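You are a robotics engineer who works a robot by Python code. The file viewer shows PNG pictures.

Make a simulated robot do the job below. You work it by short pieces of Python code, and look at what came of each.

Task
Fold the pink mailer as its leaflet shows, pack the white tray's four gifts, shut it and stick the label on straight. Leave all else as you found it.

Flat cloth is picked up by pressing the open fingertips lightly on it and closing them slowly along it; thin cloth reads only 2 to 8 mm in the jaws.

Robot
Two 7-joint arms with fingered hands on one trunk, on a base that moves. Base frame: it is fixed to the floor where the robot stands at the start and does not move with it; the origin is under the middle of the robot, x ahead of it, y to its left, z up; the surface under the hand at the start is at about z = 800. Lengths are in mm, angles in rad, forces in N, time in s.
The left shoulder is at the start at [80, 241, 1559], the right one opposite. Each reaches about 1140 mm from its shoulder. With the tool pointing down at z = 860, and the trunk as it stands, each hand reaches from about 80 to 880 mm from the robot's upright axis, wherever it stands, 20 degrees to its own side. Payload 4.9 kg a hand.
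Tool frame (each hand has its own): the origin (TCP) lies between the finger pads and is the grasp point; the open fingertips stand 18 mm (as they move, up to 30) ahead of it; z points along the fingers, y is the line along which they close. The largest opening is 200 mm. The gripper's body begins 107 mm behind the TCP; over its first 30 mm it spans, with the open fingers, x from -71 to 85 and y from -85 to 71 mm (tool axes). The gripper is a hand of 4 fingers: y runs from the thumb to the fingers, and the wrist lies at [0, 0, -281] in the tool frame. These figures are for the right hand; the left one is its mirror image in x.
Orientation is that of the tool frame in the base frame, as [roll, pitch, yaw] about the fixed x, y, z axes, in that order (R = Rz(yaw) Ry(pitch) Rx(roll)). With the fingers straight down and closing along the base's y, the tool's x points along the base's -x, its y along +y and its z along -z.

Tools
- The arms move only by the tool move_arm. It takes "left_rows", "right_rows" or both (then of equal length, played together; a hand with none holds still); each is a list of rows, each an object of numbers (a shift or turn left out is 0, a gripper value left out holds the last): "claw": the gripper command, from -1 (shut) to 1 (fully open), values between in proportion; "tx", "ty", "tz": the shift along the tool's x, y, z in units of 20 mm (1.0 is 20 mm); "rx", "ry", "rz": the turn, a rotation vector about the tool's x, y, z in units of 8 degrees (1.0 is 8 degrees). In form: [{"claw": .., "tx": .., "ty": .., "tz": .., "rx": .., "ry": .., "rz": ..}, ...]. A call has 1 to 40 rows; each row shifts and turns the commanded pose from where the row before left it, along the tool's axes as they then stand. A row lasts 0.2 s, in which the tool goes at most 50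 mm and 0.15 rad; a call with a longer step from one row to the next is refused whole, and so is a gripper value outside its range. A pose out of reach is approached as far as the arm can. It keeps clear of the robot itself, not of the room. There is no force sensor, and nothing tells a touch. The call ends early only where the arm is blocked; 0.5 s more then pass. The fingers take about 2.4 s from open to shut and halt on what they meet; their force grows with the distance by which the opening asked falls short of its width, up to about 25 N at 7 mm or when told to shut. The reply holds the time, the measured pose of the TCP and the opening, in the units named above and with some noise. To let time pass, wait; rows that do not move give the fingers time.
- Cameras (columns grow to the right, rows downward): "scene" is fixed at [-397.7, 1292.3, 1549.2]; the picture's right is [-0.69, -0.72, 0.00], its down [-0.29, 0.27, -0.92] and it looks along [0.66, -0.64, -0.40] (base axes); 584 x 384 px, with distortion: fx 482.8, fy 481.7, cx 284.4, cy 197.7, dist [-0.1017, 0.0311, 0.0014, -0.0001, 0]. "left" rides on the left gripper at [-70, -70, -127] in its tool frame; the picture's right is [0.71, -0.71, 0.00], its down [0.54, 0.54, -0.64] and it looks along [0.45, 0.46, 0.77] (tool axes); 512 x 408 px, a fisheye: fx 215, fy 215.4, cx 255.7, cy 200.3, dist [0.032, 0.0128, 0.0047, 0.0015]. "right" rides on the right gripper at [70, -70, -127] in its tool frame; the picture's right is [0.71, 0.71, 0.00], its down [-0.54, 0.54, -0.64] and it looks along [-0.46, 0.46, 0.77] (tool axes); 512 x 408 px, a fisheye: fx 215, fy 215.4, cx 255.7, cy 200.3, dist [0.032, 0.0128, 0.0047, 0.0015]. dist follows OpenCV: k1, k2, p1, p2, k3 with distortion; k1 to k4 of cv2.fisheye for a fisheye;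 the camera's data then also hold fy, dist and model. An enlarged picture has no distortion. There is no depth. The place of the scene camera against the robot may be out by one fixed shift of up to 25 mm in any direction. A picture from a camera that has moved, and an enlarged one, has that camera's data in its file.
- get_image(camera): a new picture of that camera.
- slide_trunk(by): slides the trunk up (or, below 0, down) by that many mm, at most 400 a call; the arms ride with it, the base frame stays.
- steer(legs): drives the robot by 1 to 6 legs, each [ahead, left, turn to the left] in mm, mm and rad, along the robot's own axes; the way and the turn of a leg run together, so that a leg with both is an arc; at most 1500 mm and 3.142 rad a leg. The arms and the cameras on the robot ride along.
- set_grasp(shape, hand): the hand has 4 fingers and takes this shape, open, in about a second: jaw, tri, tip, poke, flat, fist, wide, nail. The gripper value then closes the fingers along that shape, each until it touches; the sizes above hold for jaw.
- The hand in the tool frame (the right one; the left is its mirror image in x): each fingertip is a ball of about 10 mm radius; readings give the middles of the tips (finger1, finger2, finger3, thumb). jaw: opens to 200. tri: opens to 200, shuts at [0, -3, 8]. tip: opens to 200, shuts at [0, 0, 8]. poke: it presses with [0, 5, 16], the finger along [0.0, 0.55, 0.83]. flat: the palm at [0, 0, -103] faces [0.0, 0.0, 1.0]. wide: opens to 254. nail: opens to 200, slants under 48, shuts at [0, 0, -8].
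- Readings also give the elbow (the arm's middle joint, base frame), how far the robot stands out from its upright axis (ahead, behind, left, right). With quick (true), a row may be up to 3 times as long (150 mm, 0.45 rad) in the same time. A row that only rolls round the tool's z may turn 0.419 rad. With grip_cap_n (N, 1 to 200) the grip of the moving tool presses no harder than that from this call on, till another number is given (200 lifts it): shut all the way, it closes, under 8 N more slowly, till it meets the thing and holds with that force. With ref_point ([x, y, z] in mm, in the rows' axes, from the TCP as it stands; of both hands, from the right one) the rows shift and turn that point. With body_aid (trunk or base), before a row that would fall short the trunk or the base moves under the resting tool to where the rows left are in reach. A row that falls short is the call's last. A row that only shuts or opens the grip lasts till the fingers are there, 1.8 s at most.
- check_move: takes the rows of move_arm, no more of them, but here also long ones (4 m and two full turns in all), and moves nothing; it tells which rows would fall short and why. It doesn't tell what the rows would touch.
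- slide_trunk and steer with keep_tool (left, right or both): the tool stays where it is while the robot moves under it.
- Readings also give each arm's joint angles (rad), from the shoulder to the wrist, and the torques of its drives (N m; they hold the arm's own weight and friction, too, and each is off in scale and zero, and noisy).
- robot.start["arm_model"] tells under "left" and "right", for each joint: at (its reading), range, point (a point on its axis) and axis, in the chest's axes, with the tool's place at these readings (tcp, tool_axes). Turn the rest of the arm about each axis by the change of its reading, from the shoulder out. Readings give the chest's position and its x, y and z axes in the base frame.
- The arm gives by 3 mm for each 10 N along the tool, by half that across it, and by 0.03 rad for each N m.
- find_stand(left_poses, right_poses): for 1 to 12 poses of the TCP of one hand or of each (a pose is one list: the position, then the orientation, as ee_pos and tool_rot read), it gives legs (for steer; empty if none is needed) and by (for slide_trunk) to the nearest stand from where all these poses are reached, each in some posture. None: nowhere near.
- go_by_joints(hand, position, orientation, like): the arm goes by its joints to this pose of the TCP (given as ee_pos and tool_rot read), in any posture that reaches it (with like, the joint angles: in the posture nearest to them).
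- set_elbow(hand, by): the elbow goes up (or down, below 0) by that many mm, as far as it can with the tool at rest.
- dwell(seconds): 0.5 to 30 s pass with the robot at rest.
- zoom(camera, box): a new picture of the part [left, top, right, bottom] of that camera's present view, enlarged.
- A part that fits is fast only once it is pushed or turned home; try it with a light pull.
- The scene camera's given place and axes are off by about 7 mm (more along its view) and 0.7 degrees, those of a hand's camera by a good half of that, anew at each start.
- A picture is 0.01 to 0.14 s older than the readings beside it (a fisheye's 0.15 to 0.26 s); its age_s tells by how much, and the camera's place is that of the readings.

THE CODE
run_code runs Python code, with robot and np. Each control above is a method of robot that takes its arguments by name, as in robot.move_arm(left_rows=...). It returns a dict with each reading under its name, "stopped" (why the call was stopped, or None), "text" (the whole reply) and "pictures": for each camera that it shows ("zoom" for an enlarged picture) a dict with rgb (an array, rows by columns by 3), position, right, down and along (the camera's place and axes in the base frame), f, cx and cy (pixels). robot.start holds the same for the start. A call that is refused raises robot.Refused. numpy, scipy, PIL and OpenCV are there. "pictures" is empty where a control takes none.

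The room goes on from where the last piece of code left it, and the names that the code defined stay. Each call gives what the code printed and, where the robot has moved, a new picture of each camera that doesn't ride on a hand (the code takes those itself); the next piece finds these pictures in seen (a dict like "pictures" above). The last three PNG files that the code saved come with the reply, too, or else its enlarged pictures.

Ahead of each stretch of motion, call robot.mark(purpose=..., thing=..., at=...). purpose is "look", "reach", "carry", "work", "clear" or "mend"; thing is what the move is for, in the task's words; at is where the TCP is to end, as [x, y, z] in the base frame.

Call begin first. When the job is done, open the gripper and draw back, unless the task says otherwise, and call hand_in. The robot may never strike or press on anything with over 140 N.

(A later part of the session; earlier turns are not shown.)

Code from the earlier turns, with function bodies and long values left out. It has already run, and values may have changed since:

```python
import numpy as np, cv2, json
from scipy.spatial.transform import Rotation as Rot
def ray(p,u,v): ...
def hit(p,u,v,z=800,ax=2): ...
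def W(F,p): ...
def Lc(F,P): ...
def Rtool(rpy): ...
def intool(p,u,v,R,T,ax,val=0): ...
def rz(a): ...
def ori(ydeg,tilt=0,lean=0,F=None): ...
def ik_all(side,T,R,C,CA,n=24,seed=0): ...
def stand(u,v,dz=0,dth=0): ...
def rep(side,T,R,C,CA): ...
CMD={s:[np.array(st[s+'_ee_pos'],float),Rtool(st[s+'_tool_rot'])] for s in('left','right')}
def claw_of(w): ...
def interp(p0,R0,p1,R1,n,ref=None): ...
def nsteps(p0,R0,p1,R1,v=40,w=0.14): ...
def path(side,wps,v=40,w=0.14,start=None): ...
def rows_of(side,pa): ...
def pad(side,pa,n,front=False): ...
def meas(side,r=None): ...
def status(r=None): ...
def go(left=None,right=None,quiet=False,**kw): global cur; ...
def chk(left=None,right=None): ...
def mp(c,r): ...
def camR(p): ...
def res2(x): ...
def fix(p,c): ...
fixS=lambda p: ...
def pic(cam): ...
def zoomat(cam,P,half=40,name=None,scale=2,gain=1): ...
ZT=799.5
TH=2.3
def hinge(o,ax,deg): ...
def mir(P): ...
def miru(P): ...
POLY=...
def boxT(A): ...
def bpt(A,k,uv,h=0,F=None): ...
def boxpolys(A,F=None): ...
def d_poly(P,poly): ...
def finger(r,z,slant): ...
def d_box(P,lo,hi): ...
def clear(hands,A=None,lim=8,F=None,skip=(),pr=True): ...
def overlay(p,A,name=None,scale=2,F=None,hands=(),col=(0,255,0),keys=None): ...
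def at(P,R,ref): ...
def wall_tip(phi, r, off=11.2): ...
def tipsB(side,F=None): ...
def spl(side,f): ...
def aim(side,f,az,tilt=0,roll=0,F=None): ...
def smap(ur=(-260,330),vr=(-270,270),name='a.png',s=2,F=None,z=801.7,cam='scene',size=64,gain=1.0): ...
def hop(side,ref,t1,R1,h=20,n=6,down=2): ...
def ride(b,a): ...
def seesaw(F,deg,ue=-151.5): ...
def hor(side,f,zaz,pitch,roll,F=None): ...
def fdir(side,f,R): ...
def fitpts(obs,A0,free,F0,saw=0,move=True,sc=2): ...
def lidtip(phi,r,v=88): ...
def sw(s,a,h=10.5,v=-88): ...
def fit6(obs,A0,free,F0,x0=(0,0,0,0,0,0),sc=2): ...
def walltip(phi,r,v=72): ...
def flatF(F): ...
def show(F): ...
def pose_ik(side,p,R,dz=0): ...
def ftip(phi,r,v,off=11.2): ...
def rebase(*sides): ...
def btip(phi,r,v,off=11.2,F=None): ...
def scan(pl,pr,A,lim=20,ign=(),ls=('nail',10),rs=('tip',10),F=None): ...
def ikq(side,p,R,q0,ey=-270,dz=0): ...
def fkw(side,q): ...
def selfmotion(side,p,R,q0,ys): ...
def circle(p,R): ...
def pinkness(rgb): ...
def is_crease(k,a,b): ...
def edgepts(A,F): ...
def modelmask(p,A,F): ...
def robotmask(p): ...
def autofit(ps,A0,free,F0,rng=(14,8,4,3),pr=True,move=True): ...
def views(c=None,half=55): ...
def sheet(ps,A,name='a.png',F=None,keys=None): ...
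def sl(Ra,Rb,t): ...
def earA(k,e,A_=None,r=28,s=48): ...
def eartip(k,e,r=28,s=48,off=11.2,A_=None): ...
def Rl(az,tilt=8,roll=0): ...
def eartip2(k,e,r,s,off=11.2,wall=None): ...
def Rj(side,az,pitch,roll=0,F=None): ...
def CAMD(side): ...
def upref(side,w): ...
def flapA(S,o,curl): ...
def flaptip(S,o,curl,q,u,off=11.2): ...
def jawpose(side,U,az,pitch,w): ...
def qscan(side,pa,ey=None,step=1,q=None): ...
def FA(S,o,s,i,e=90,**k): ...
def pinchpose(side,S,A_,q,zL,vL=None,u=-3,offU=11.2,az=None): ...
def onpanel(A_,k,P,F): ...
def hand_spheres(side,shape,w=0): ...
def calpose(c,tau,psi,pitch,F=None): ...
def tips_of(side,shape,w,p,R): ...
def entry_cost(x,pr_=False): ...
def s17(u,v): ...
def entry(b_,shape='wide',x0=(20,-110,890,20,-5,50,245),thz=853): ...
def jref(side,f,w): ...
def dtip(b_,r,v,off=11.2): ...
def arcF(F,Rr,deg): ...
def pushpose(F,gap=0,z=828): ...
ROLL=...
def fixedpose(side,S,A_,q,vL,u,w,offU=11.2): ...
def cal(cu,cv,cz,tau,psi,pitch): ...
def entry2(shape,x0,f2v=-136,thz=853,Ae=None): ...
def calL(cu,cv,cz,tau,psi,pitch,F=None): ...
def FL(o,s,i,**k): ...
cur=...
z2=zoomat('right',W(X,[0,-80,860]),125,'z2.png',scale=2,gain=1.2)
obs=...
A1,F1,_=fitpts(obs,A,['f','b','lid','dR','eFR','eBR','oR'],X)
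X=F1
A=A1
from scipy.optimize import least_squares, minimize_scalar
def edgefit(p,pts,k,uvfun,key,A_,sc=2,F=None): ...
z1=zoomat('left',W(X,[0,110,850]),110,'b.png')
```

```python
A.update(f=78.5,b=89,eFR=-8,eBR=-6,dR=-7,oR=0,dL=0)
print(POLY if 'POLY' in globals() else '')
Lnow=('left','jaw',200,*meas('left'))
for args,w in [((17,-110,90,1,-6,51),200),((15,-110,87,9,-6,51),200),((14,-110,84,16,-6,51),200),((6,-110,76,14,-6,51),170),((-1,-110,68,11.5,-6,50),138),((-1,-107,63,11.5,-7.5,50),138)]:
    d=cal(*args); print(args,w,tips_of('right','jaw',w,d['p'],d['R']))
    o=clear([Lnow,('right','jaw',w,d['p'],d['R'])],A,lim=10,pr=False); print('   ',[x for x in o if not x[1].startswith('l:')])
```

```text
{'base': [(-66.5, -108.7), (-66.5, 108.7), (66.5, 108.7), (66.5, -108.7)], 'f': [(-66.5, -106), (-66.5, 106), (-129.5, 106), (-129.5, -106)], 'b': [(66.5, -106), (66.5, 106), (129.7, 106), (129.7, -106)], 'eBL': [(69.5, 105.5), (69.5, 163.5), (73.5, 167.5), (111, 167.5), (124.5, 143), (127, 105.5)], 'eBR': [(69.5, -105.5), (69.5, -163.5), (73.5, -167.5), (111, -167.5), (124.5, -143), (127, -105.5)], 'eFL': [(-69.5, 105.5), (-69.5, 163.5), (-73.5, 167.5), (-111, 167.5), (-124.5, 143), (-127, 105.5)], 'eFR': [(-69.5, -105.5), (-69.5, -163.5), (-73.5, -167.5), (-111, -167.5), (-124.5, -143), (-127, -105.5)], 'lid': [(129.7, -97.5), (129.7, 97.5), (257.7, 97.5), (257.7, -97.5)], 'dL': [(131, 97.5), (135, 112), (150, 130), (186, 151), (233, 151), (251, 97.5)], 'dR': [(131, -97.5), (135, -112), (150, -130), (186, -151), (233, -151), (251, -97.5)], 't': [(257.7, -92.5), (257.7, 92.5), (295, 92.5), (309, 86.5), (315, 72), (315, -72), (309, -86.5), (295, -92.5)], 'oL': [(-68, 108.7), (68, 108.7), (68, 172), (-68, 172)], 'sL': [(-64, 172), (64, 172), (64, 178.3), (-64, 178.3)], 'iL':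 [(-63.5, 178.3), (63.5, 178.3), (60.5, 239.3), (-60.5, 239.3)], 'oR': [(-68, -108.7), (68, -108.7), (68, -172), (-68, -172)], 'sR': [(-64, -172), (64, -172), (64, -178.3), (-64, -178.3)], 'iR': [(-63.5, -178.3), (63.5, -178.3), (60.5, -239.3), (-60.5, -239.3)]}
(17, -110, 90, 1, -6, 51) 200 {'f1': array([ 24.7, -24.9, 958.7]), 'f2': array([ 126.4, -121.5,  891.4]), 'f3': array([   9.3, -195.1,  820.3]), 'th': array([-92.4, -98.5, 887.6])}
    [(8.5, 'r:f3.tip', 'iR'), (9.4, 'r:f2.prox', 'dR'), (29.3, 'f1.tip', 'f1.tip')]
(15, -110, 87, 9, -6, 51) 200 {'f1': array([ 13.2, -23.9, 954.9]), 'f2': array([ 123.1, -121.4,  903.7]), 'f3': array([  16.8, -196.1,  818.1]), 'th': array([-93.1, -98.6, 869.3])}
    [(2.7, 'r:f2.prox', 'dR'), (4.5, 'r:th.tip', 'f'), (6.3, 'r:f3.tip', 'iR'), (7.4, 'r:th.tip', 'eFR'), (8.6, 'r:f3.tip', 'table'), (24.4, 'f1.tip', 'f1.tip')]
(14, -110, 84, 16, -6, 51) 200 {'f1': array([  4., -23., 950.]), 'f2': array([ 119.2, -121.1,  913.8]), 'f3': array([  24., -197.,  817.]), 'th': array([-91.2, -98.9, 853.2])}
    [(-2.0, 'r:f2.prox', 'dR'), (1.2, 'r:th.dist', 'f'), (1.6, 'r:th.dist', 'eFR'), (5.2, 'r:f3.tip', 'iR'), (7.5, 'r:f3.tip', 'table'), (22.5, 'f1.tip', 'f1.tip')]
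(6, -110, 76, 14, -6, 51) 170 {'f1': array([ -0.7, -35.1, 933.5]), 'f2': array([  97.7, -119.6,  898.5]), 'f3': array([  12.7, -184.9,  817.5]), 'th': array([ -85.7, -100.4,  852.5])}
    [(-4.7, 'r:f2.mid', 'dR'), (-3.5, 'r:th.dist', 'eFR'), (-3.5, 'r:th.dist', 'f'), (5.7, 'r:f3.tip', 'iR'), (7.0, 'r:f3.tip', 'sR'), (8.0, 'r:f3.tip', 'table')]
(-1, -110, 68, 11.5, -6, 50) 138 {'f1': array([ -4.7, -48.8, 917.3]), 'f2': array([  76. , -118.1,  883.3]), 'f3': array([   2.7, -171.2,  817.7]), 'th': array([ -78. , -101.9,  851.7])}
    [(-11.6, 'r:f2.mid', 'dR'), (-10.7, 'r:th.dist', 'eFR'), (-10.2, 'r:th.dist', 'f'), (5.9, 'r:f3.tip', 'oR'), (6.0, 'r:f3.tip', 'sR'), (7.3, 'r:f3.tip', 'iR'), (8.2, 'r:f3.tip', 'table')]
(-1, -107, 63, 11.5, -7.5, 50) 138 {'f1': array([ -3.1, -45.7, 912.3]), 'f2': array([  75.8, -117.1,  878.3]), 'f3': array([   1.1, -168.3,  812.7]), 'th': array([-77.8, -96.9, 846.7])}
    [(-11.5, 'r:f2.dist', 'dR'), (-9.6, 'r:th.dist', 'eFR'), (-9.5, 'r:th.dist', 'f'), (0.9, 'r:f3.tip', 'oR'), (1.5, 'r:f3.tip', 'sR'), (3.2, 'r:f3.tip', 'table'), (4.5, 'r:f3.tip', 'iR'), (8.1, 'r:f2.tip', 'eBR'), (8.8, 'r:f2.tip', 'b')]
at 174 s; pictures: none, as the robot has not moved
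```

```python
from scipy.optimize import brentq
def contact_angles(side,w,p,R,A_):
    S,N=hand_spheres(side,'jaw',w); P=S[:,:3]@R.T+p; N=np.array(N)
    out={}
    for key,fing,pans in (('f','th',['f','eFR','eFL']),('b','f2',['b','lid','dL','dR','eBR','eBL','t'])):
        m=np.array([n.startswith(fing) for n in N])
        best=None
        for ang in np.arange(110,55,-0.5):
            bp=boxpolys(dict(A_,**{key:ang}),X)
            ds=[((d_poly(P[m],bp[k])-S[m,3]),k) for k in pans]
            d,k=min(ds,key=lambda x:x[0].min())
            if d.min()<1.15: best=(float(ang),k,str(N[m][d.argmin()]),Lc(X,P[m][d.argmin()]).round(0).tolist()); break
        out[key]=best
    return out
print(contact_angles('left',200,*meas('left'),A))
print(contact_angles('left',200,*meas('left'),dict(A,dL=-7)))
for args,w in [((14,-110,84,16,-6,51),200),((6,-110,76,14,-6,51),170),((-1,-110,68,11.5,-6,50),138),((-1,-107,63,11.5,-7.5,50),138)]:
    d=cal(*args); print(args,w,contact_angles('right',w,d['p'],d['R'],A))
```

```text
{'f': (84.0, 'f', 'th.dist', [-85.0, 107.0, 862.0]), 'b': (91.0, 'dL', 'f2.prox', [73.0, 162.0, 967.0])}
{'f': (84.0, 'f', 'th.dist', [-85.0, 107.0, 862.0]), 'b': (93.0, 'dL', 'f2.prox', [73.0, 162.0, 967.0])}
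(14, -110, 84, 16, -6, 51) 200 {'f': (78.0, 'f', 'th.dist', [-92.0, -105.0, 861.0]), 'b': (92.0, 'dR', 'f2.prox', [76.0, -162.0, 961.0])}
(6, -110, 76, 14, -6, 51) 170 {'f': (83.0, 'eFR', 'th.dist', [-87.0, -106.0, 860.0]), 'b': (92.5, 'dR', 'f2.prox', [72.0, -164.0, 953.0])}
(-1, -110, 68, 11.5, -6, 50) 138 {'f': (90.5, 'f', 'th.tip', [-78.0, -102.0, 852.0]), 'b': (98.0, 'dR', 'f2.mid', [70.0, -133.0, 901.0])}
(-1, -107, 63, 11.5, -7.5, 50) 138 {'f': (91.0, 'f', 'th.tip', [-78.0, -97.0, 847.0]), 'b': (99.0, 'dR', 'f2.mid', [69.0, -132.0, 896.0])}
at 174 s; pictures: none, as the robot has not moved
```

```python
overlay(z1,A,'a.png',F=X)
edgefit(z1,[(742,270),(560,20),(650,140)],'f',lambda t:(-129.5,t),'f',A)
for nm,uv in (('slot',(95,40)),('slotL',(415,550)),('backR corner',(50,112))): print(nm,Lc(X,hit(z1,(uv[0]+.5)/2-.5,(uv[1]+.5)/2-.5,ZT+2.3)).round(1))
print(Lc(X,z1['position']),Lc(X,z2['position']))
```

```text
(742, 270) [ 79.8 101.8] 0.0
(560, 20) [80.3 53.9] 0.0
(650, 140) [79.8 77.7] 0.0
slot [  34.7 -103.5  801.8]
slotL [ 33.1  98.4 801.8]
backR corner [  66.7 -110.3  801.8]
[ -91.68862334  125.97461    1000.52769273] [ -48.75328191 -220.13361745 1068.7503768 ]
at 174 s; pictures: a.png
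```

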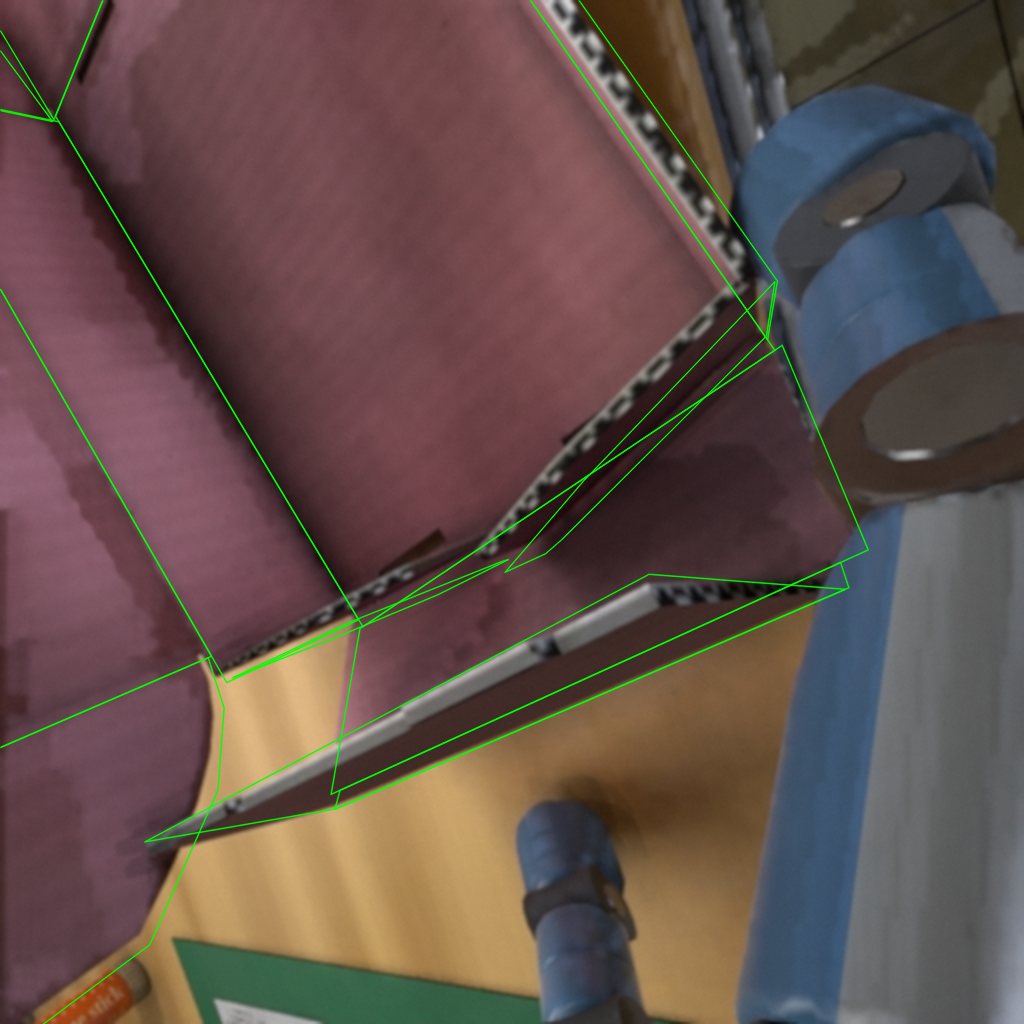

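```python
A['f']=79.5
for args,w in [((15,-107,88,9,-7.5,51),200),((17,-107,84,14,-7.5,51),200),((12,-107,76,13,-7.5,50),175),((7,-107,70,11,-7.5,50),155),((7,-107,66,10,-7.5,50),155),((8,-107,66,10,-4,50),156),((8,-107,66,8,-7.5,50),154),((8,-104,66,8,-7.5,50),154)]:
    d=cal(*args); print(args,w,contact_angles('right',w,d['p'],d['R'],A)); print('    ',tips_of('right','jaw',w,d['p'],d['R']))
    o=clear([Lnow,('right','jaw',w,d['p'],d['R'])],A,lim=14,pr=False); print('    ',[x for x in o if not x[1].startswith(('l:','r:th','r:f2'))])
```

```text
(15, -107, 88, 9, -7.5, 51) 200 {'f': (73.0, 'f', 'th.tip', [-93.0, -93.0, 870.0]), 'b': (89.0, 'dR', 'f2.prox', [84.0, -162.0, 957.0])}
     {'f1': array([ 15.4, -20.8, 955.9]), 'f2': array([ 122.7, -121.2,  904.7]), 'f3': array([  14.6, -193.2,  819.1]), 'th': array([-92.7, -92.8, 870.3])}
     [(7.3, 'r:f3.tip', 'iR'), (9.6, 'r:f3.tip', 'table'), (12.6, 'r:f3.tip', 'sR'), (22.1, 'f1.tip', 'f1.tip')]
(17, -107, 84, 14, -7.5, 51) 200 {'f': (80.5, 'f', 'th.dist', [-89.0, -99.0, 864.0]), 'b': (91.0, 'dR', 'f2.prox', [80.0, -161.0, 959.0])}
     {'f1': array([ 11.6, -20.1, 950.7]), 'f2': array([ 122.8, -120.9,  910.1]), 'f3': array([  22.4, -193.9,  816.3]), 'th': array([-88.8, -93.1, 856.9])}
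     [(4.5, 'r:f3.tip', 'iR'), (6.8, 'r:f3.tip', 'table'), (11.0, 'r:f3.tip', 'sR'), (20.2, 'f1.tip', 'f1.tip')]
(12, -107, 76, 13, -7.5, 50) 175 {'f': (86.0, 'f', 'th.tip', [-82.0, -95.0, 854.0]), 'b': (90.5, 'dR', 'f2.prox', [78.0, -164.0, 951.0])}
     {'f1': array([  7.8, -31.1, 936.6]), 'f2': array([ 106.2, -119.4,  897.4]), 'f3': array([  16.2, -182.9,  814.4]), 'th': array([-82.2, -94.6, 853.6])}
     [(2.6, 'r:f3.tip', 'iR'), (3.4, 'r:f3.tip', 'sR'), (4.9, 'r:f3.tip', 'table'), (6.4, 'r:f3.tip', 'oR'), (32.8, 'f1.tip', 'f1.tip')]
(7, -107, 70, 11, -7.5, 50) 155 {'f': (90.5, 'f', 'th.tip', [-78.0, -96.0, 853.0]), 'b': (92.0, 'dR', 'f2.prox', [75.0, -164.0, 941.0])}
     {'f1': array([  5.1, -39.1, 924.7]), 'f2': array([  92.2, -118.2,  886.2]), 'f3': array([   8.9, -174.9,  814.3]), 'th': array([-78.2, -95.8, 852.8])}
     [(2.5, 'r:f3.tip', 'sR'), (2.8, 'r:f3.tip', 'oR'), (2.9, 'r:f3.tip', 'iR'), (4.8, 'r:f3.tip', 'table')]
(7, -107, 66, 10, -7.5, 50) 155 {'f': (90.0, 'f', 'th.tip', [-78.0, -96.0, 850.0]), 'b': (91.5, 'dR', 'f2.prox', [76.0, -164.0, 936.0])}
     {'f1': array([  6.1, -39.3, 920.9]), 'f2': array([  92.4, -118.2,  880.7]), 'f3': array([   7.9, -174.7,  810.1]), 'th': array([-78.4, -95.8, 850.3])}
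     [(-1.7, 'r:f3.tip', 'sR'), (-1.3, 'r:f3.tip', 'oR'), (-1.0, 'r:f3.tip', 'iR'), (0.6, 'r:f3.tip', 'table')]
(8, -107, 66, 10, -4, 50) 156 {'f': (90.5, 'eFR', 'th.dist', [-80.0, -110.0, 861.0]), 'b': (92.0, 'dR', 'f2.prox', [71.0, -165.0, 942.0])}
     {'f1': array([  2.9, -39.1, 921.2]), 'f2': array([  94.5, -113. ,  880.8]), 'f3': array([  13.1, -174.9,  809.8]), 'th': array([ -78.5, -101. ,  850.2])}
     [(-2.0, 'r:f3.tip', 'sR'), (-1.5, 'r:f3.tip', 'oR'), (-1.4, 'r:f3.tip', 'iR'), (0.3, 'r:f3.tip', 'table')]
(8, -107, 66, 8, -7.5, 50) 154 {'f': (91.5, 'f', 'th.tip', [-77.0, -96.0, 853.0]), 'b': (89.5, 'dR', 'f2.prox', [79.0, -164.0, 933.0])}
     {'f1': array([  9. , -39.9, 920.9]), 'f2': array([  93.4, -118.2,  877.6]), 'f3': array([   7. , -174.1,  810.1]), 'th': array([-77.4, -95.8, 853.4])}
     [(-1.7, 'r:f3.tip', 'sR'), (-1.5, 'r:f3.tip', 'oR'), (-0.8, 'r:f3.tip', 'iR'), (0.6, 'r:f3.tip', 'table')]
(8, -104, 66, 8, -7.5, 50) 154 {'f': (91.5, 'f', 'th.tip', [-77.0, -93.0, 853.0]), 'b': (91.5, 'dR', 'f2.prox', [79.0, -161.0, 933.0])}
     {'f1': array([  9. , -36.9, 920.9]), 'f2': array([  93.4, -115.2,  877.6]), 'f3': array([   7. , -171.1,  810.1]), 'th': array([-77.4, -92.8, 853.4])}
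     [(-1.7, 'r:f3.tip', 'oR'), (-1.6, 'r:f3.tip', 'sR'), (0.6, 'r:f3.tip', 'table'), (0.8, 'r:f3.tip', 'iR')]
at 174 s; pictures: none, as the robot has not moved
```

```python
wps=[cal(17,-110,90,1,-6,51),dict(cal(15,-108,87,9,-7.5,51),n=2),dict(cal(16,-107,84,13,-7.5,51),n=1),
     dict(cal(12,-107,76,11.5,-7.5,50),g0=200,g=178,n=2),dict(cal(8,-107,69.5,8.5,-7.5,50),g0=178,g=159,n=2)]
pr_=path('right',wps,v=30)
scan([],pr_[:5],A,lim=8,ls=('jaw',200),rs=('jaw',200))
chk(None,pr_)
```

```text
5 rows [(-2.4, 'row0', 'l:f2.prox', 'dL'), (-1.9, 'row0', 'l:th.dist', 'f'), (-1.4, 'row0', 'l:th.dist', 'eFL'), (1.7, 'row4', 'r:f2.prox', 'dR'), (5.0, 'row4', 'r:th.tip', 'f'), (6.3, 'row4', 'r:f3.tip', 'iR'), (6.4, 'row0', 'l:f3.tip', 'table'), (23.8, 'row4', 'f1.tip', 'f1')]
every row is in reach
right fingertips at the last pose, as now bent (base frame): [[539.0, 350.0, 939.0], [683.0, 325.0, 886.0], [631.0, 207.0, 799.0], [487.0, 232.0, 853.0]]
at 174 s; pictures: scene
```

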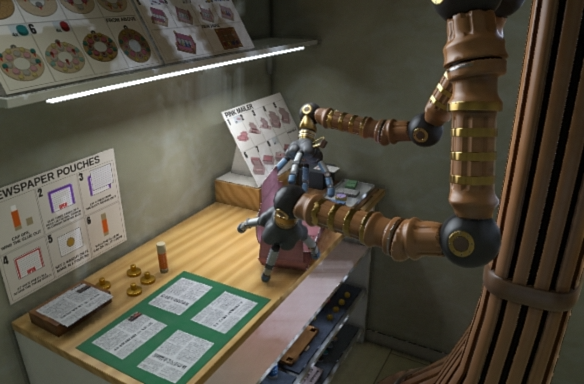

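```python
robot.mark(purpose='reach',thing='mailer front and back walls',at=pr_[-1][0].tolist())
go(None,pr_)
print(tipsB('right',X)); print(tipsB('left',X))
z2=zoomat('right',W(X,[0,-40,830]),128); z1=zoomat('left',W(X,[0,110,850]),110)
overlay(z2,A,'a.png',F=X); overlay(z1,A,'b.png',F=X)
```

```text
t 176.0 stopped: None
left B [-75.4 131.  889. ] err [ 2.4  0.5 -0.4] [-0.1 -0.5  0. ] w 200.1 tips [[-109.2, 0.3, 9.1], [0.7, 110.1, 8.0], [109.5, 0.0, 8.0], [0.0, -109.6, 7.8]] 
    q [-0.754, -0.367, 0.63, 1.887, 0.763, -1.037, 0.253] tq [-1.94, 0.71, 2.83, 12.76, 1.18, 0.72, 0.39] elbow [-611.  334. 1127.]
right B [-22.9 -87.1 876.8] err [ 1.2 -1.5  1.7] [-1.  -0.8  0.2] w 182.1 tips [[90.9, 0.1, 9.9], [0.2, 98.8, 11.1], [-91.3, 3.3, 8.9], [-0.3, -98.7, 9.8]] 
    q [0.368, 0.117, -0.384, 1.503, 0.738, -1.571, -0.19] tq [-2.13, 12.33, -0.22, 11.56, 0.98, -0.84, 0.48] elbow [-445. -272. 1120.]
[[   9.1  -36.4  925.6]
 [ 106.2 -119.   884.1]
 [  12.4 -180.3  813.9]
 [ -87.5  -95.8  853.4]]
[[  5.7  20.  949.8]
 [125.2 113.4 915.8]
 [ 35.6 190.2 815.7]
 [-84.   98.  850.4]]
at 176 s; pictures: scene, a.png, b.png
```

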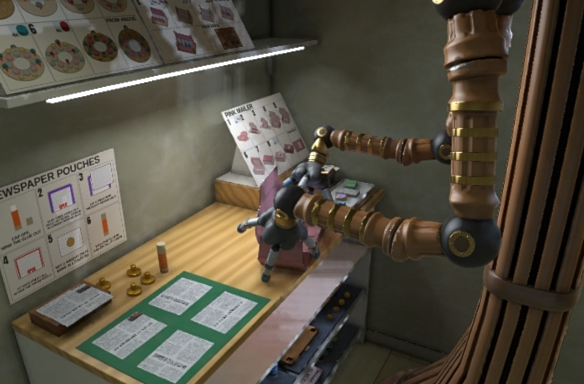

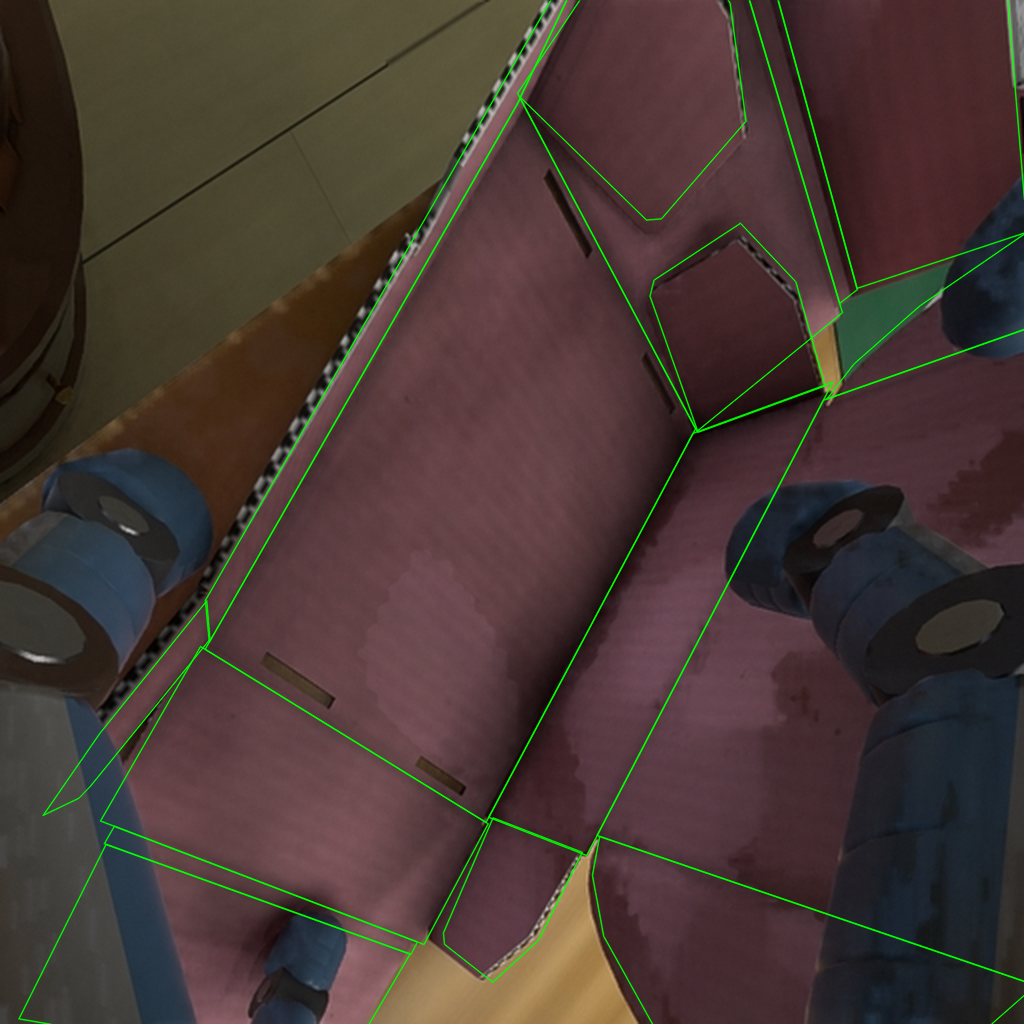

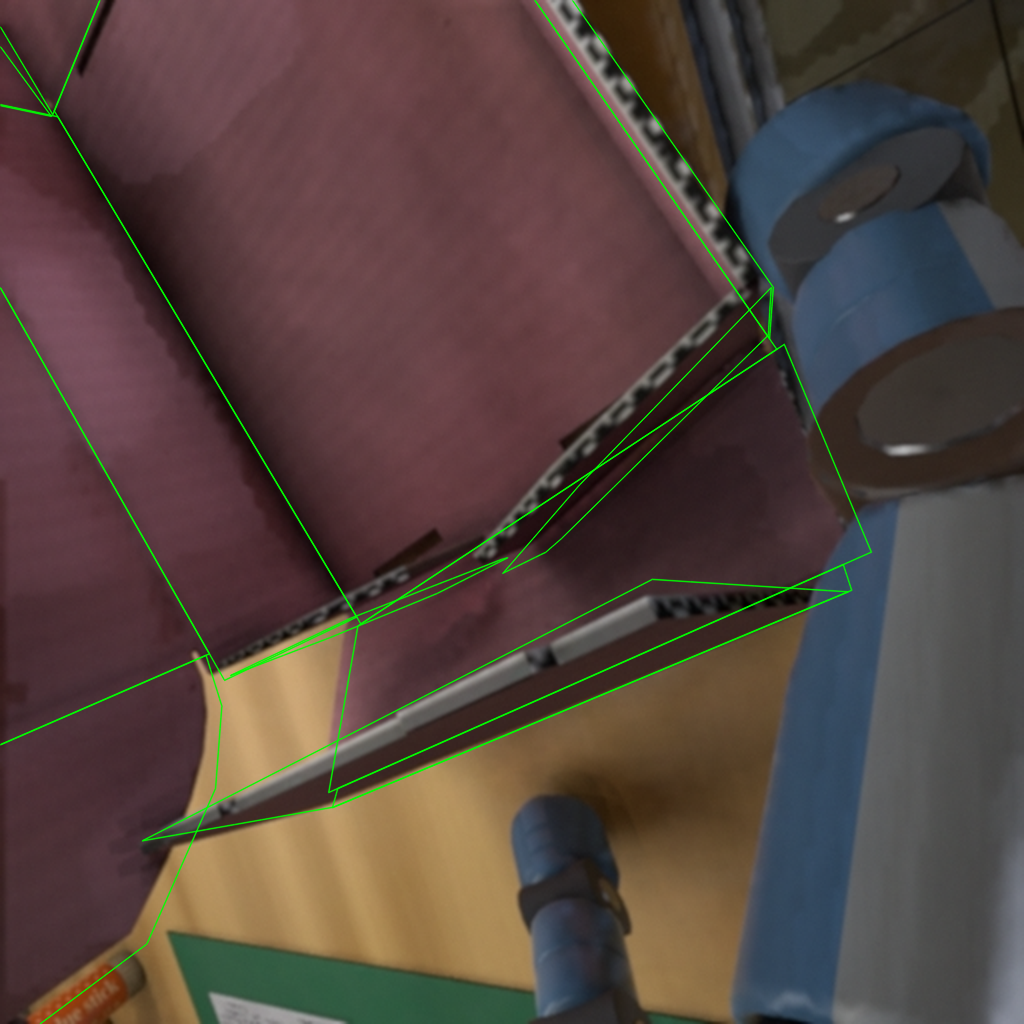

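```python
print(cur['text'][:2500])
r=robot.get_image(camera='right'); print(r['text'][:1500])
```

```text
time: 176.0
left_ee_pos: [476.0, 466.8, 889.0]
left_tool_rot: [2.75, 0.664, 1.961]
left_grip_width: 200.1
left_shape: jaw
left_fingertips: [[-109.2, 0.3, 9.1], [0.7, 110.1, 8.0], [109.5, 0.0, 8.0], [0.0, -109.6, 7.8]]
left_joint angles: [-0.754, -0.367, 0.63, 1.887, 0.763, -1.037, 0.253]
left_joint torques: [-1.94, 0.71, 2.83, 12.76, 1.18, 0.72, 0.39]
left_elbow: [-94.7, 512.5, 1127.2]
right_ee_pos: [587.3, 272.0, 876.8]
right_tool_rot: [2.938, -0.669, 2.141]
right_grip_width: 182.1
right_shape: jaw
right_fingertips: [[90.9, 0.1, 9.9], [0.2, 98.8, 11.1], [-91.3, 3.3, 8.9], [-0.3, -98.7, 9.8]]
right_joint angles: [0.368, 0.117, -0.384, 1.503, 0.738, -1.571, -0.19]
right_joint torques: [-2.13, 12.33, -0.22, 11.56, 0.98, -0.84, 0.48]
right_elbow: [233.2, -23.6, 1119.5]
right joints allow a turn about the tool's z of: [3.142, -2.793]
trunk travel left (down, up): [-577.0, 263.0]
robot x, y, heading: [-3.8, 180.0, 0.282]
stands out: [704.0, 300.0, 418.0, 342.0]
chest position: [2.4, 181.0, 1558.5]
chest axes: [[0.9608, 0.2772, -0.0021], [-0.2772, 0.9608, -0.0003], [0.002, 0.0008, 1.0]]
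taken
at 176 s; pictures: none, as the robot has not moved
```

```python
cur=robot.dwell(seconds=0.5); status(); print(tipsB('right',X))
```

```text
t 176.5 stopped: None
left B [-75.4 130.8 888.8] err [ 2.4  0.3 -0.6] [-0.1 -0.5 -0.1] w 199.5 tips [[-109.2, 0.3, 9.1], [0.7, 110.1, 8.0], [109.5, 0.0, 8.0], [0.0, -109.6, 7.8]] 
    q [-0.754, -0.367, 0.63, 1.887, 0.763, -1.035, 0.253] tq [-1.73, 0.47, 3.52, 13.05, 0.99, 0.68, 0.31] elbow [-611.  334. 1127.]
right B [-22.9 -87.  876.7] err [ 1.2 -1.4  1.6] [-1.  -0.7  0.2] w 182.2 tips [[91.2, 0.7, 10.8], [0.2, 98.8, 11.1], [-91.3, 3.3, 8.9], [-0.3, -98.7, 9.8]] 
    q [0.368, 0.117, -0.384, 1.503, 0.737, -1.571, -0.19] tq [-1.52, 12.27, -0.15, 11.71, 1.08, -0.88, 0.45] elbow [-444. -272. 1119.]
[[   9.9  -35.6  925.1]
 [ 106.3 -118.8  883.8]
 [  12.4 -180.3  813.8]
 [ -87.5  -95.9  853.5]]
at 176 s; pictures: scene
```

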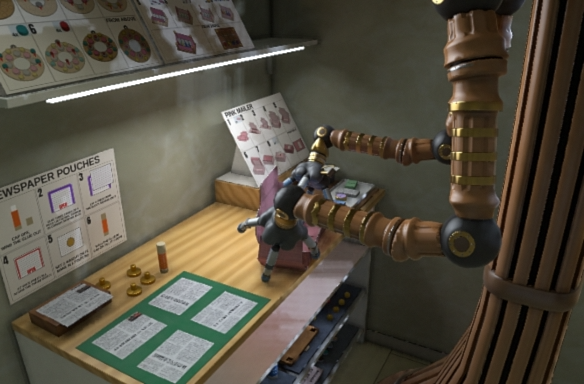

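```python
robot.mark(purpose='work',thing='mailer front and back walls',at=CMD['right'][0].tolist())
pr_=path('right',[dict(g=159,n=1),dict(n=1)])
go(None,pr_,grip_cap_n=200)
print(tipsB('right',X))
```

```text
t 176.9 stopped: None
left B [-75.5 130.9 888.8] err [ 2.3  0.3 -0.6] [-0.1 -0.5 -0.1] w 199.5 tips [[-109.2, 0.3, 9.1], [0.7, 110.1, 8.0], [109.5, 0.0, 8.0], [0.0, -109.6, 7.8]] 
    q [-0.754, -0.367, 0.63, 1.887, 0.763, -1.037, 0.253] tq [-1.79, 1.3, 3.51, 13.08, 1.04, 0.54, 0.32] elbow [-611.  334. 1127.]
right B [-22.9 -87.  876.7] err [ 1.2 -1.4  1.6] [-1.  -0.8  0.2] w 182.2 tips [[91.2, 0.7, 10.8], [0.2, 98.8, 11.1], [-91.3, 3.3, 8.9], [-0.3, -98.7, 9.8]] 
    q [0.368, 0.117, -0.384, 1.503, 0.737, -1.571, -0.19] tq [-1.78, 12.03, -0.15, 11.73, 1.06, -0.82, 0.46] elbow [-444. -272. 1119.]
[[   9.9  -35.6  925.1]
 [ 106.3 -118.9  884. ]
 [  12.4 -180.3  813.8]
 [ -87.5  -95.8  853.3]]
at 177 s; pictures: scene
```

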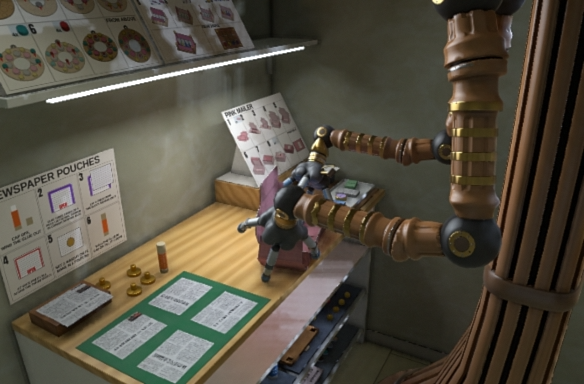

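```python
pm,Rm=meas('right'); pin=W(X,tipsB('right',X)[2])
print(contact_angles('right',177.5,pm,Rm,A))
def turn_about(p,R,c,du=0,dv=0,dz=0,shift=(0,0,0)):
    Q=X['R']@Rot.from_rotvec(np.radians([du,dv,dz])).as_matrix()@X['R'].T
    return c+Q@(p-c)+X['R']@np.array(shift,float),Q@R
for du,dv,dz in [(0,0,-4),(0,0,-6),(0,-1,-7),(0,1,-5),(-3,0,-5)]:
    p_,R_=turn_about(pm,Rm,pin,du,dv,dz); print((du,dv,dz),contact_angles('right',177.5,p_,R_,A),tips_of('right','jaw',177.5,p_,R_))
    o=clear([Lnow,('right','jaw',177.5,p_,R_)],A,lim=14,pr=False); print('    ',[x for x in o if not x[1].startswith(('l:','r:th','r:f2'))])
```

```text
{'f': (81.5, 'f', 'th.dist', [-88.0, -103.0, 862.0]), 'b': (88.5, 'dR', 'f2.prox', [80.0, -165.0, 941.0])}
(0, 0, -4) {'f': (86.5, 'f', 'th.dist', [-83.0, -96.0, 862.0]), 'b': (86.0, 'dR', 'f2.mid', [94.0, -156.0, 923.0])} {'f1': array([ 19.1, -31.4, 931.8]), 'f2': array([ 109.5, -127.6,  886.2]), 'f3': array([   8.6, -186. ,  809.3]), 'th': array([-81.8, -89.8, 854.9])}
     [(-2.5, 'r:f3.tip', 'iR'), (-0.2, 'r:f3.tip', 'table'), (0.4, 'r:f3.tip', 'sR'), (5.3, 'r:f3.tip', 'oR'), (36.4, 'f1.tip', 'f1.tip')]
(0, 0, -6) {'f': (90.0, 'f', 'th.tip', [-79.0, -87.0, 855.0]), 'b': (85.0, 'dR', 'f2.mid', [95.0, -158.0, 923.0])} {'f1': array([ 24.3, -31.7, 931.8]), 'f2': array([ 111.3, -131. ,  886.2]), 'f3': array([   8.4, -185.9,  809.3]), 'th': array([-78.6, -86.6, 854.9])}
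     [(-2.5, 'r:f3.tip', 'iR'), (-0.2, 'r:f3.tip', 'table'), (0.3, 'r:f3.tip', 'sR'), (5.2, 'r:f3.tip', 'oR'), (38.2, 'f1.tip', 'f1.tip')]
(0, -1, -7) {'f': (91.0, 'f', 'th.tip', [-78.0, -85.0, 853.0]), 'b': (85.0, 'dR', 'f2.mid', [94.0, -160.0, 924.0])} {'f1': array([ 24.8, -31.9, 931.9]), 'f2': array([ 110.8, -132.7,  887.9]), 'f3': array([   8.4, -185.8,  809.2]), 'th': array([-77.6, -85. , 853.2])}
     [(-2.6, 'r:f3.tip', 'iR'), (-0.3, 'r:f3.tip', 'table'), (0.3, 'r:f3.tip', 'sR'), (5.1, 'r:f3.tip', 'oR'), (38.5, 'f1.tip', 'f1.tip')]
(0, 1, -5) {'f': (89.0, 'f', 'th.tip', [-79.0, -88.0, 857.0]), 'b': (84.5, 'dR', 'f2.mid', [97.0, -157.0, 921.0])} {'f1': array([ 23.7, -31.7, 931.7]), 'f2': array([ 111.7, -129.4,  884.5]), 'f3': array([   8.4, -185.9,  809.4]), 'th': array([-79.5, -88.2, 856.6])}
     [(-2.4, 'r:f3.tip', 'iR'), (-0.1, 'r:f3.tip', 'table'), (0.4, 'r:f3.tip', 'sR'), (5.3, 'r:f3.tip', 'oR'), (38.0, 'f1.tip', 'f1.tip')]
(-3, 0, -5) {'f': (88.0, 'f', 'th.tip', [-80.0, -86.0, 850.0]), 'b': (89.0, 'dR', 'f2.prox', [81.0, -164.0, 941.0])} {'f1': array([ 21.9, -25.6, 923.8]), 'f2': array([ 110.6, -125.6,  883.2]), 'f3': array([   8.5, -186.2,  809.6]), 'th': array([-80.1, -86.2, 850.2])}
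     [(-2.2, 'r:f3.tip', 'iR'), (0.1, 'r:f3.tip', 'table'), (0.8, 'r:f3.tip', 'sR'), (5.6, 'r:f3.tip', 'oR'), (35.5, 'f1.tip', 'f1.tip')]
at 177 s; pictures: none, as the robot has not moved
```

```python
p_,R_=turn_about(*CMD['right'],pin,-2,0,-5,shift=(0,0,-3))
pr_=path('right',[dict(p=p_,R=R_,n=3)])
robot.mark(purpose='work',thing='mailer front and back walls',at=p_.tolist())
go(None,pr_)
print(tipsB('right',X)); print(tipsB('left',X))
z2=zoomat('right',W(X,[0,-40,830]),128); z1=zoomat('left',W(X,[0,110,850]),110)
overlay(z2,dict(A,f=87,b=88),'a.png',F=X); overlay(z1,dict(A,f=87,b=88),'b.png',F=X)
```

```text
t 178.0 stopped: None
left B [-75.5 131.1 889. ] err [ 2.3  0.5 -0.4] [-0.1 -0.5 -0.1] w 199.5 tips [[-109.2, 0.3, 9.1], [-0.2, 110.7, 8.2], [109.5, 0.0, 8.0], [0.0, -109.6, 7.8]] 
    q [-0.754, -0.367, 0.63, 1.887, 0.763, -1.037, 0.253] tq [-1.32, 0.91, 3.02, 13.26, 1.21, 0.64, 0.34] elbow [-611.  334. 1127.]
right B [-17.1 -83.9 872.9] err [ 1.9 -2.2  3.3] [-1.1 -0.6  0.4] w 177.6 tips [[91.2, 0.7, 10.8], [0.2, 98.8, 11.1], [-86.5, 3.2, 10.2], [-0.6, -99.8, 9.8]] 
    q [0.358, 0.089, -0.386, 1.538, 0.684, -1.511, -0.112] tq [-1.82, 10.78, -0.24, 11.51, 0.82, -0.14, 0.48] elbow [-457. -263. 1116.]
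[[  23.1  -33.1  918.4]
 [ 111.9 -125.6  880.4]
 [  13.6 -176.7  814.2]
 [ -80.4  -87.4  848.5]]
[[  5.6  20.1 949.9]
 [125.6 112.5 916.3]
 [ 35.6 190.2 815.6]
 [-84.1  98.2 850.5]]
at 178 s; pictures: scene, a.png, b.png
```

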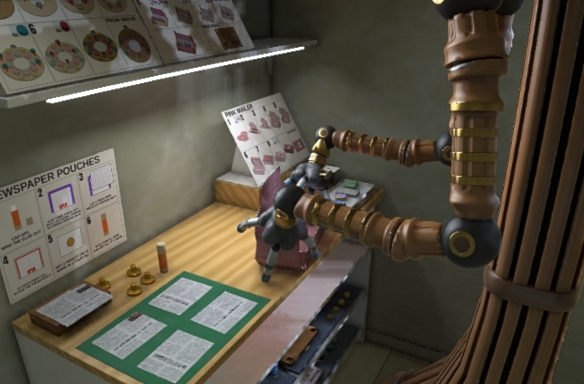

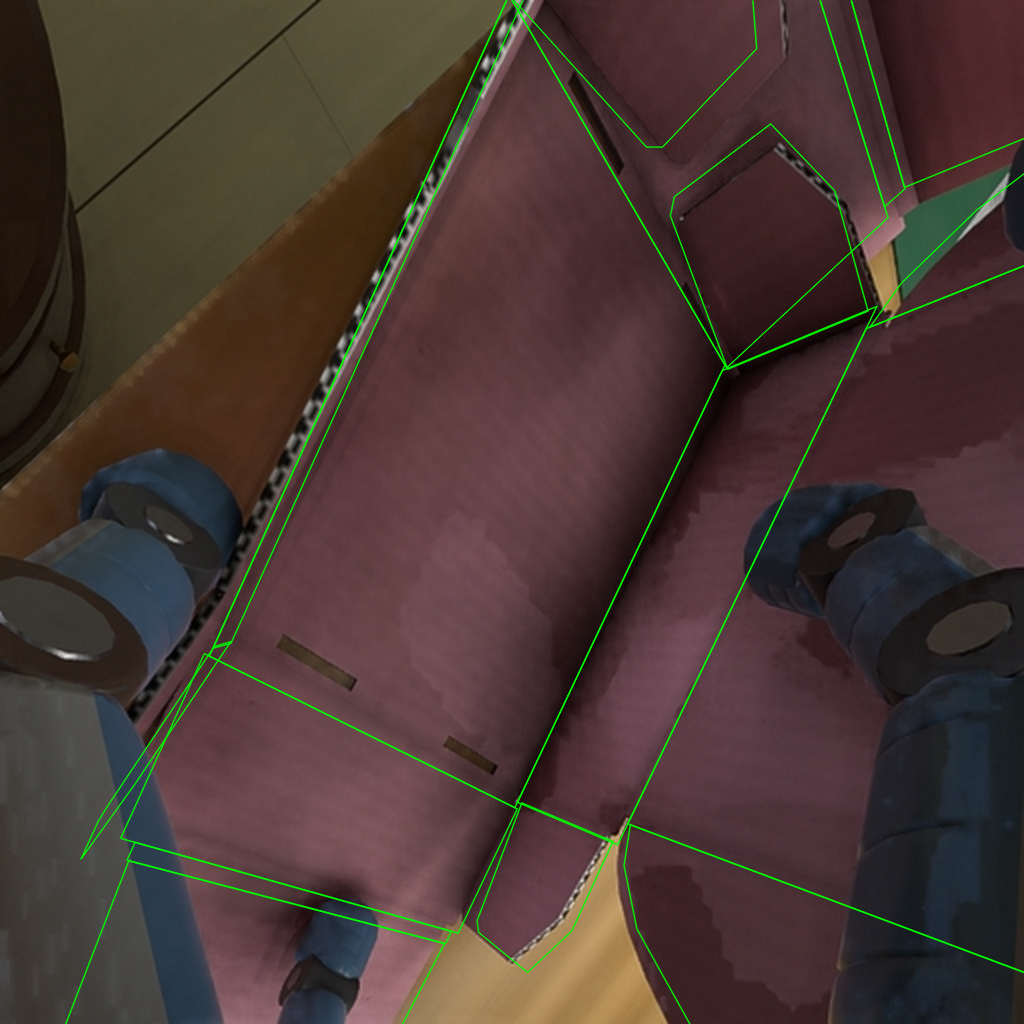

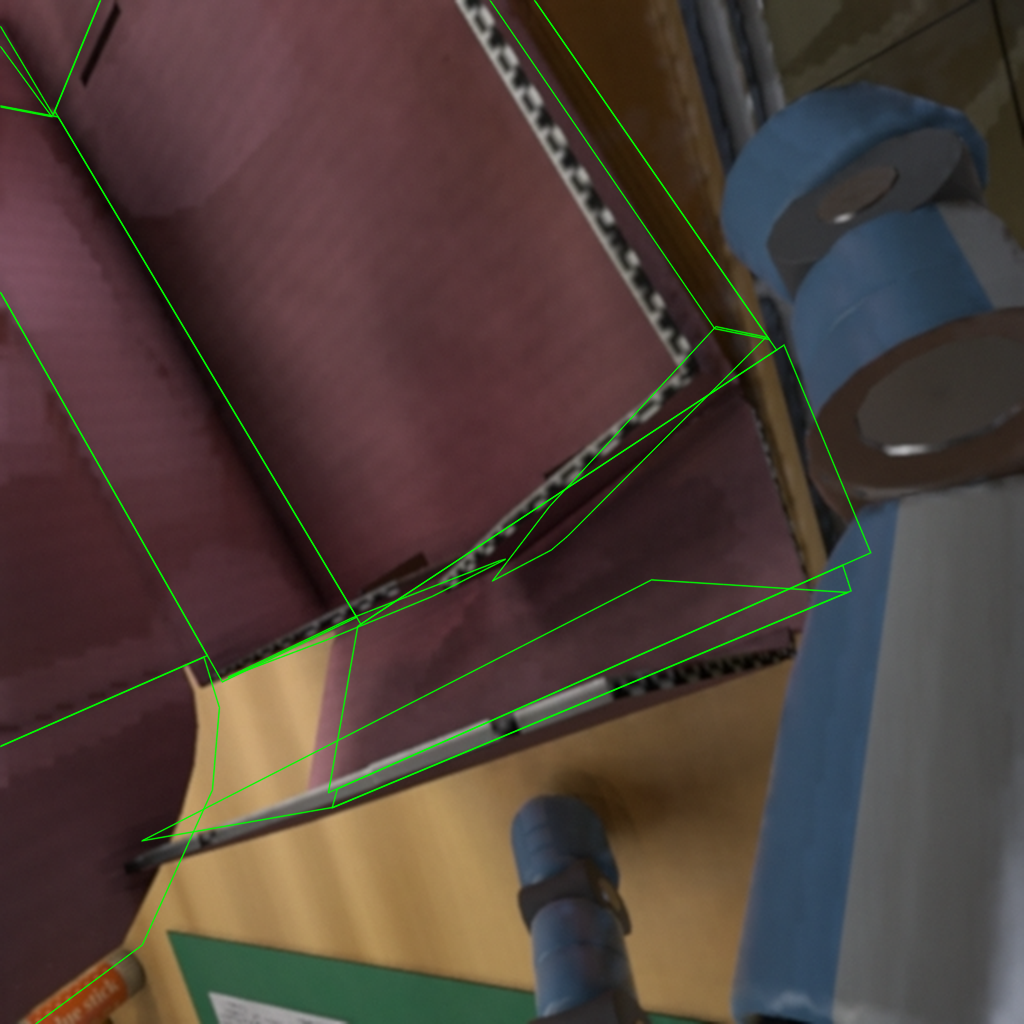

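```python
obs=[(z2,(317,662),'base',(-35,-102)),(z2,(470,755),'base',(35,-102)),(z2,(597,125),'base',(-35,102)),(z2,(512,960),'eBR',(111,-167.5)),(z2,(618,838),'b',(129.7,-106)),(z2,(778,148),'eBL',(111,167.5)),
(z1,(100,45),'base',(35,-102)),(z1,(690,365),'f',(-129.5,106)),(z1,(205,685),'b',(129.7,106)),(z1,(130,865),'iL',(60.5,239.3)),(z1,(612,688),'iL',(-60.5,239.3)),(z1,(795,655),'iL',(-63.5,178.3)),(z1,(448,578),'eFL',(-111,167.5))]
A1,F1,_=fitpts(obs,dict(A,f=87,b=88),['f','b','eBR','eBL','eFL','oL','iL'],X); show(F1)
overlay(z2,A1,'a.png',F=F1); overlay(z1,A1,'b.png',F=F1)
edgefit(z2,[(470,100),(330,375),(250,525)],'f',lambda t:(-129.5,t),'f',A1,F=F1)
```

```text
shift [ 2.   5.1 -2.5] saw -0.0 {'f': 83.6, 'b': 88.1, 'eBR': -1.4, 'eBL': 82.9, 'eFL': 84.4, 'oL': 52.0, 'iL': 47.8} res [2.1 1.8 2.7 1.9 1.1 0.7 0.8 4.9 3.3 0.2 0.8 1.4 0.1]
box at B [-59.9  25.1   0. ] turn 13.9
(470, 100) [81.5 10.5] 0.0
(330, 375) [ 81.7 -54. ] 0.0
(250, 525) [ 81.3 -89.8] 0.0
at 178 s; pictures: a.png, b.png
```

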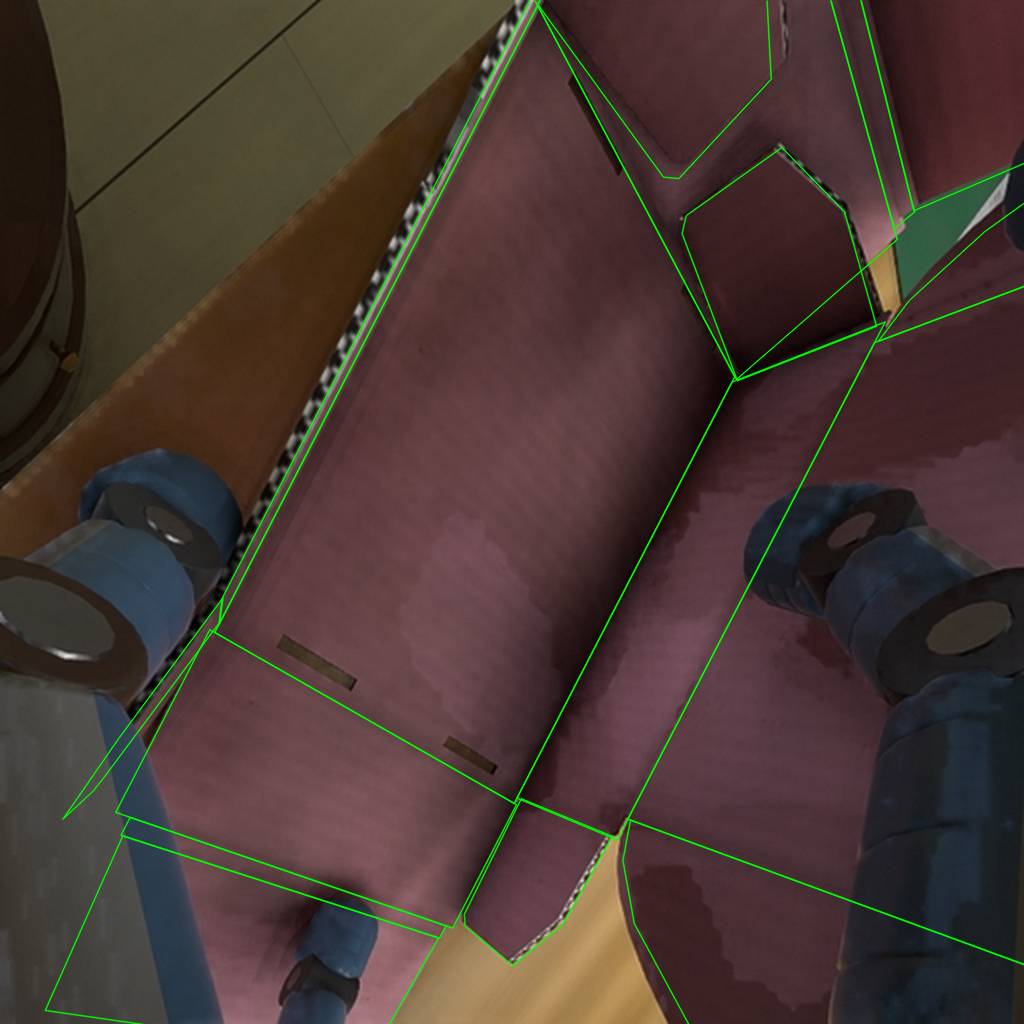

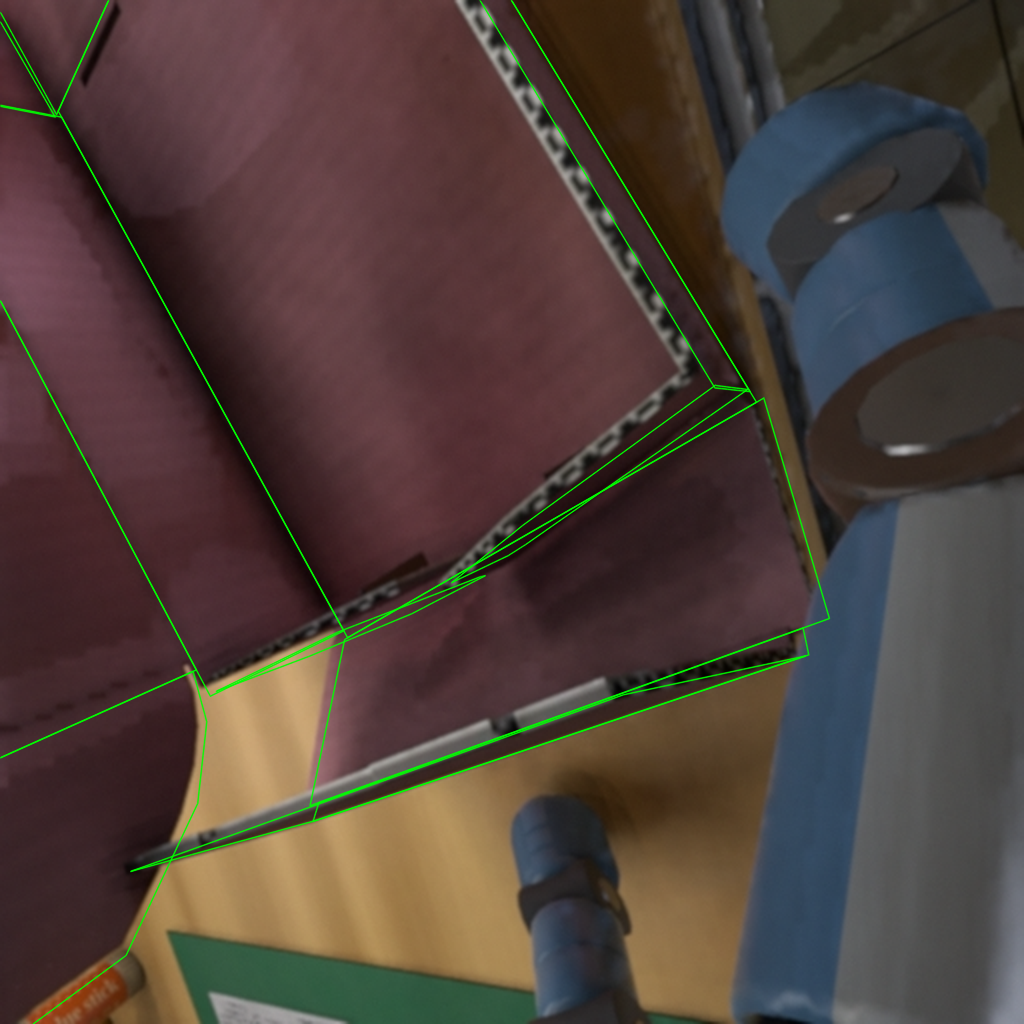

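```python
res=fit6(obs,dict(A,f=87,b=88),['f','b','eBR','eBL','eFL','oL','iL'],X)
```

```text
pose [ 1.   4.7  1.9  0.5  1.4 -1.8] {'f': 83.3, 'b': 88.7, 'eBR': -2.2, 'eBL': 86.2, 'eFL': 83.2, 'oL': 49.8, 'iL': 50.6} res [2.6 1.6 0.9 1.4 1.7 0.4 1.1 2.4 2.7 0.9 0.8 1.9 0.8]
at 178 s; pictures: none, as the robot has not moved
```

```python
oR_=[o for o in obs if o[0] is z2]; oL_=[o for o in obs if o[0] is z1]
oL_+= [(z1,(752,398),'oL',(-68,108.7)),(z1,(310,790),'oL',(68,172))]
Ar,Fr,_=fitpts(oR_,dict(A,f=87,b=88),['b','eBR','eBL'],X); show(Fr)
edgefit(z2,[(470,100),(330,375),(250,525)],'f',lambda t:(-129.5,t),'f',Ar,F=Fr)
Al,Fl,_=fitpts(oL_,dict(A,f=87,b=88),['f','b','eFL','oL','iL'],X); show(Fl)
ps=views(); sheet(ps,Al,'a.png',F=Fl)
```

```text
shift [ 0.8  6.6 -2.5] saw 0.0 {'b': 87.5, 'eBR': -1.4, 'eBL': 85.4} res [0.3 0.2 1.5 0.3 1.5 0.7]
box at B [-61.   26.6   0. ] turn 13.9
(470, 100) [82.2  8.6] 0.0
(330, 375) [ 82.4 -55.8] 0.0
(250, 525) [ 82.1 -91.6] 0.0
shift [ 3.7  2.7 -2.6] saw -0.0 {'f': 82.3, 'b': 88.7, 'eFL': 81.8, 'oL': 49.5, 'iL': 49.5} res [1.8 2.3 0.4 0.6 0.3 1.3 0.5 2.4 3.1]
box at B [-58.1  22.8   0. ] turn 13.8
at 178 s; pictures: a.png
```

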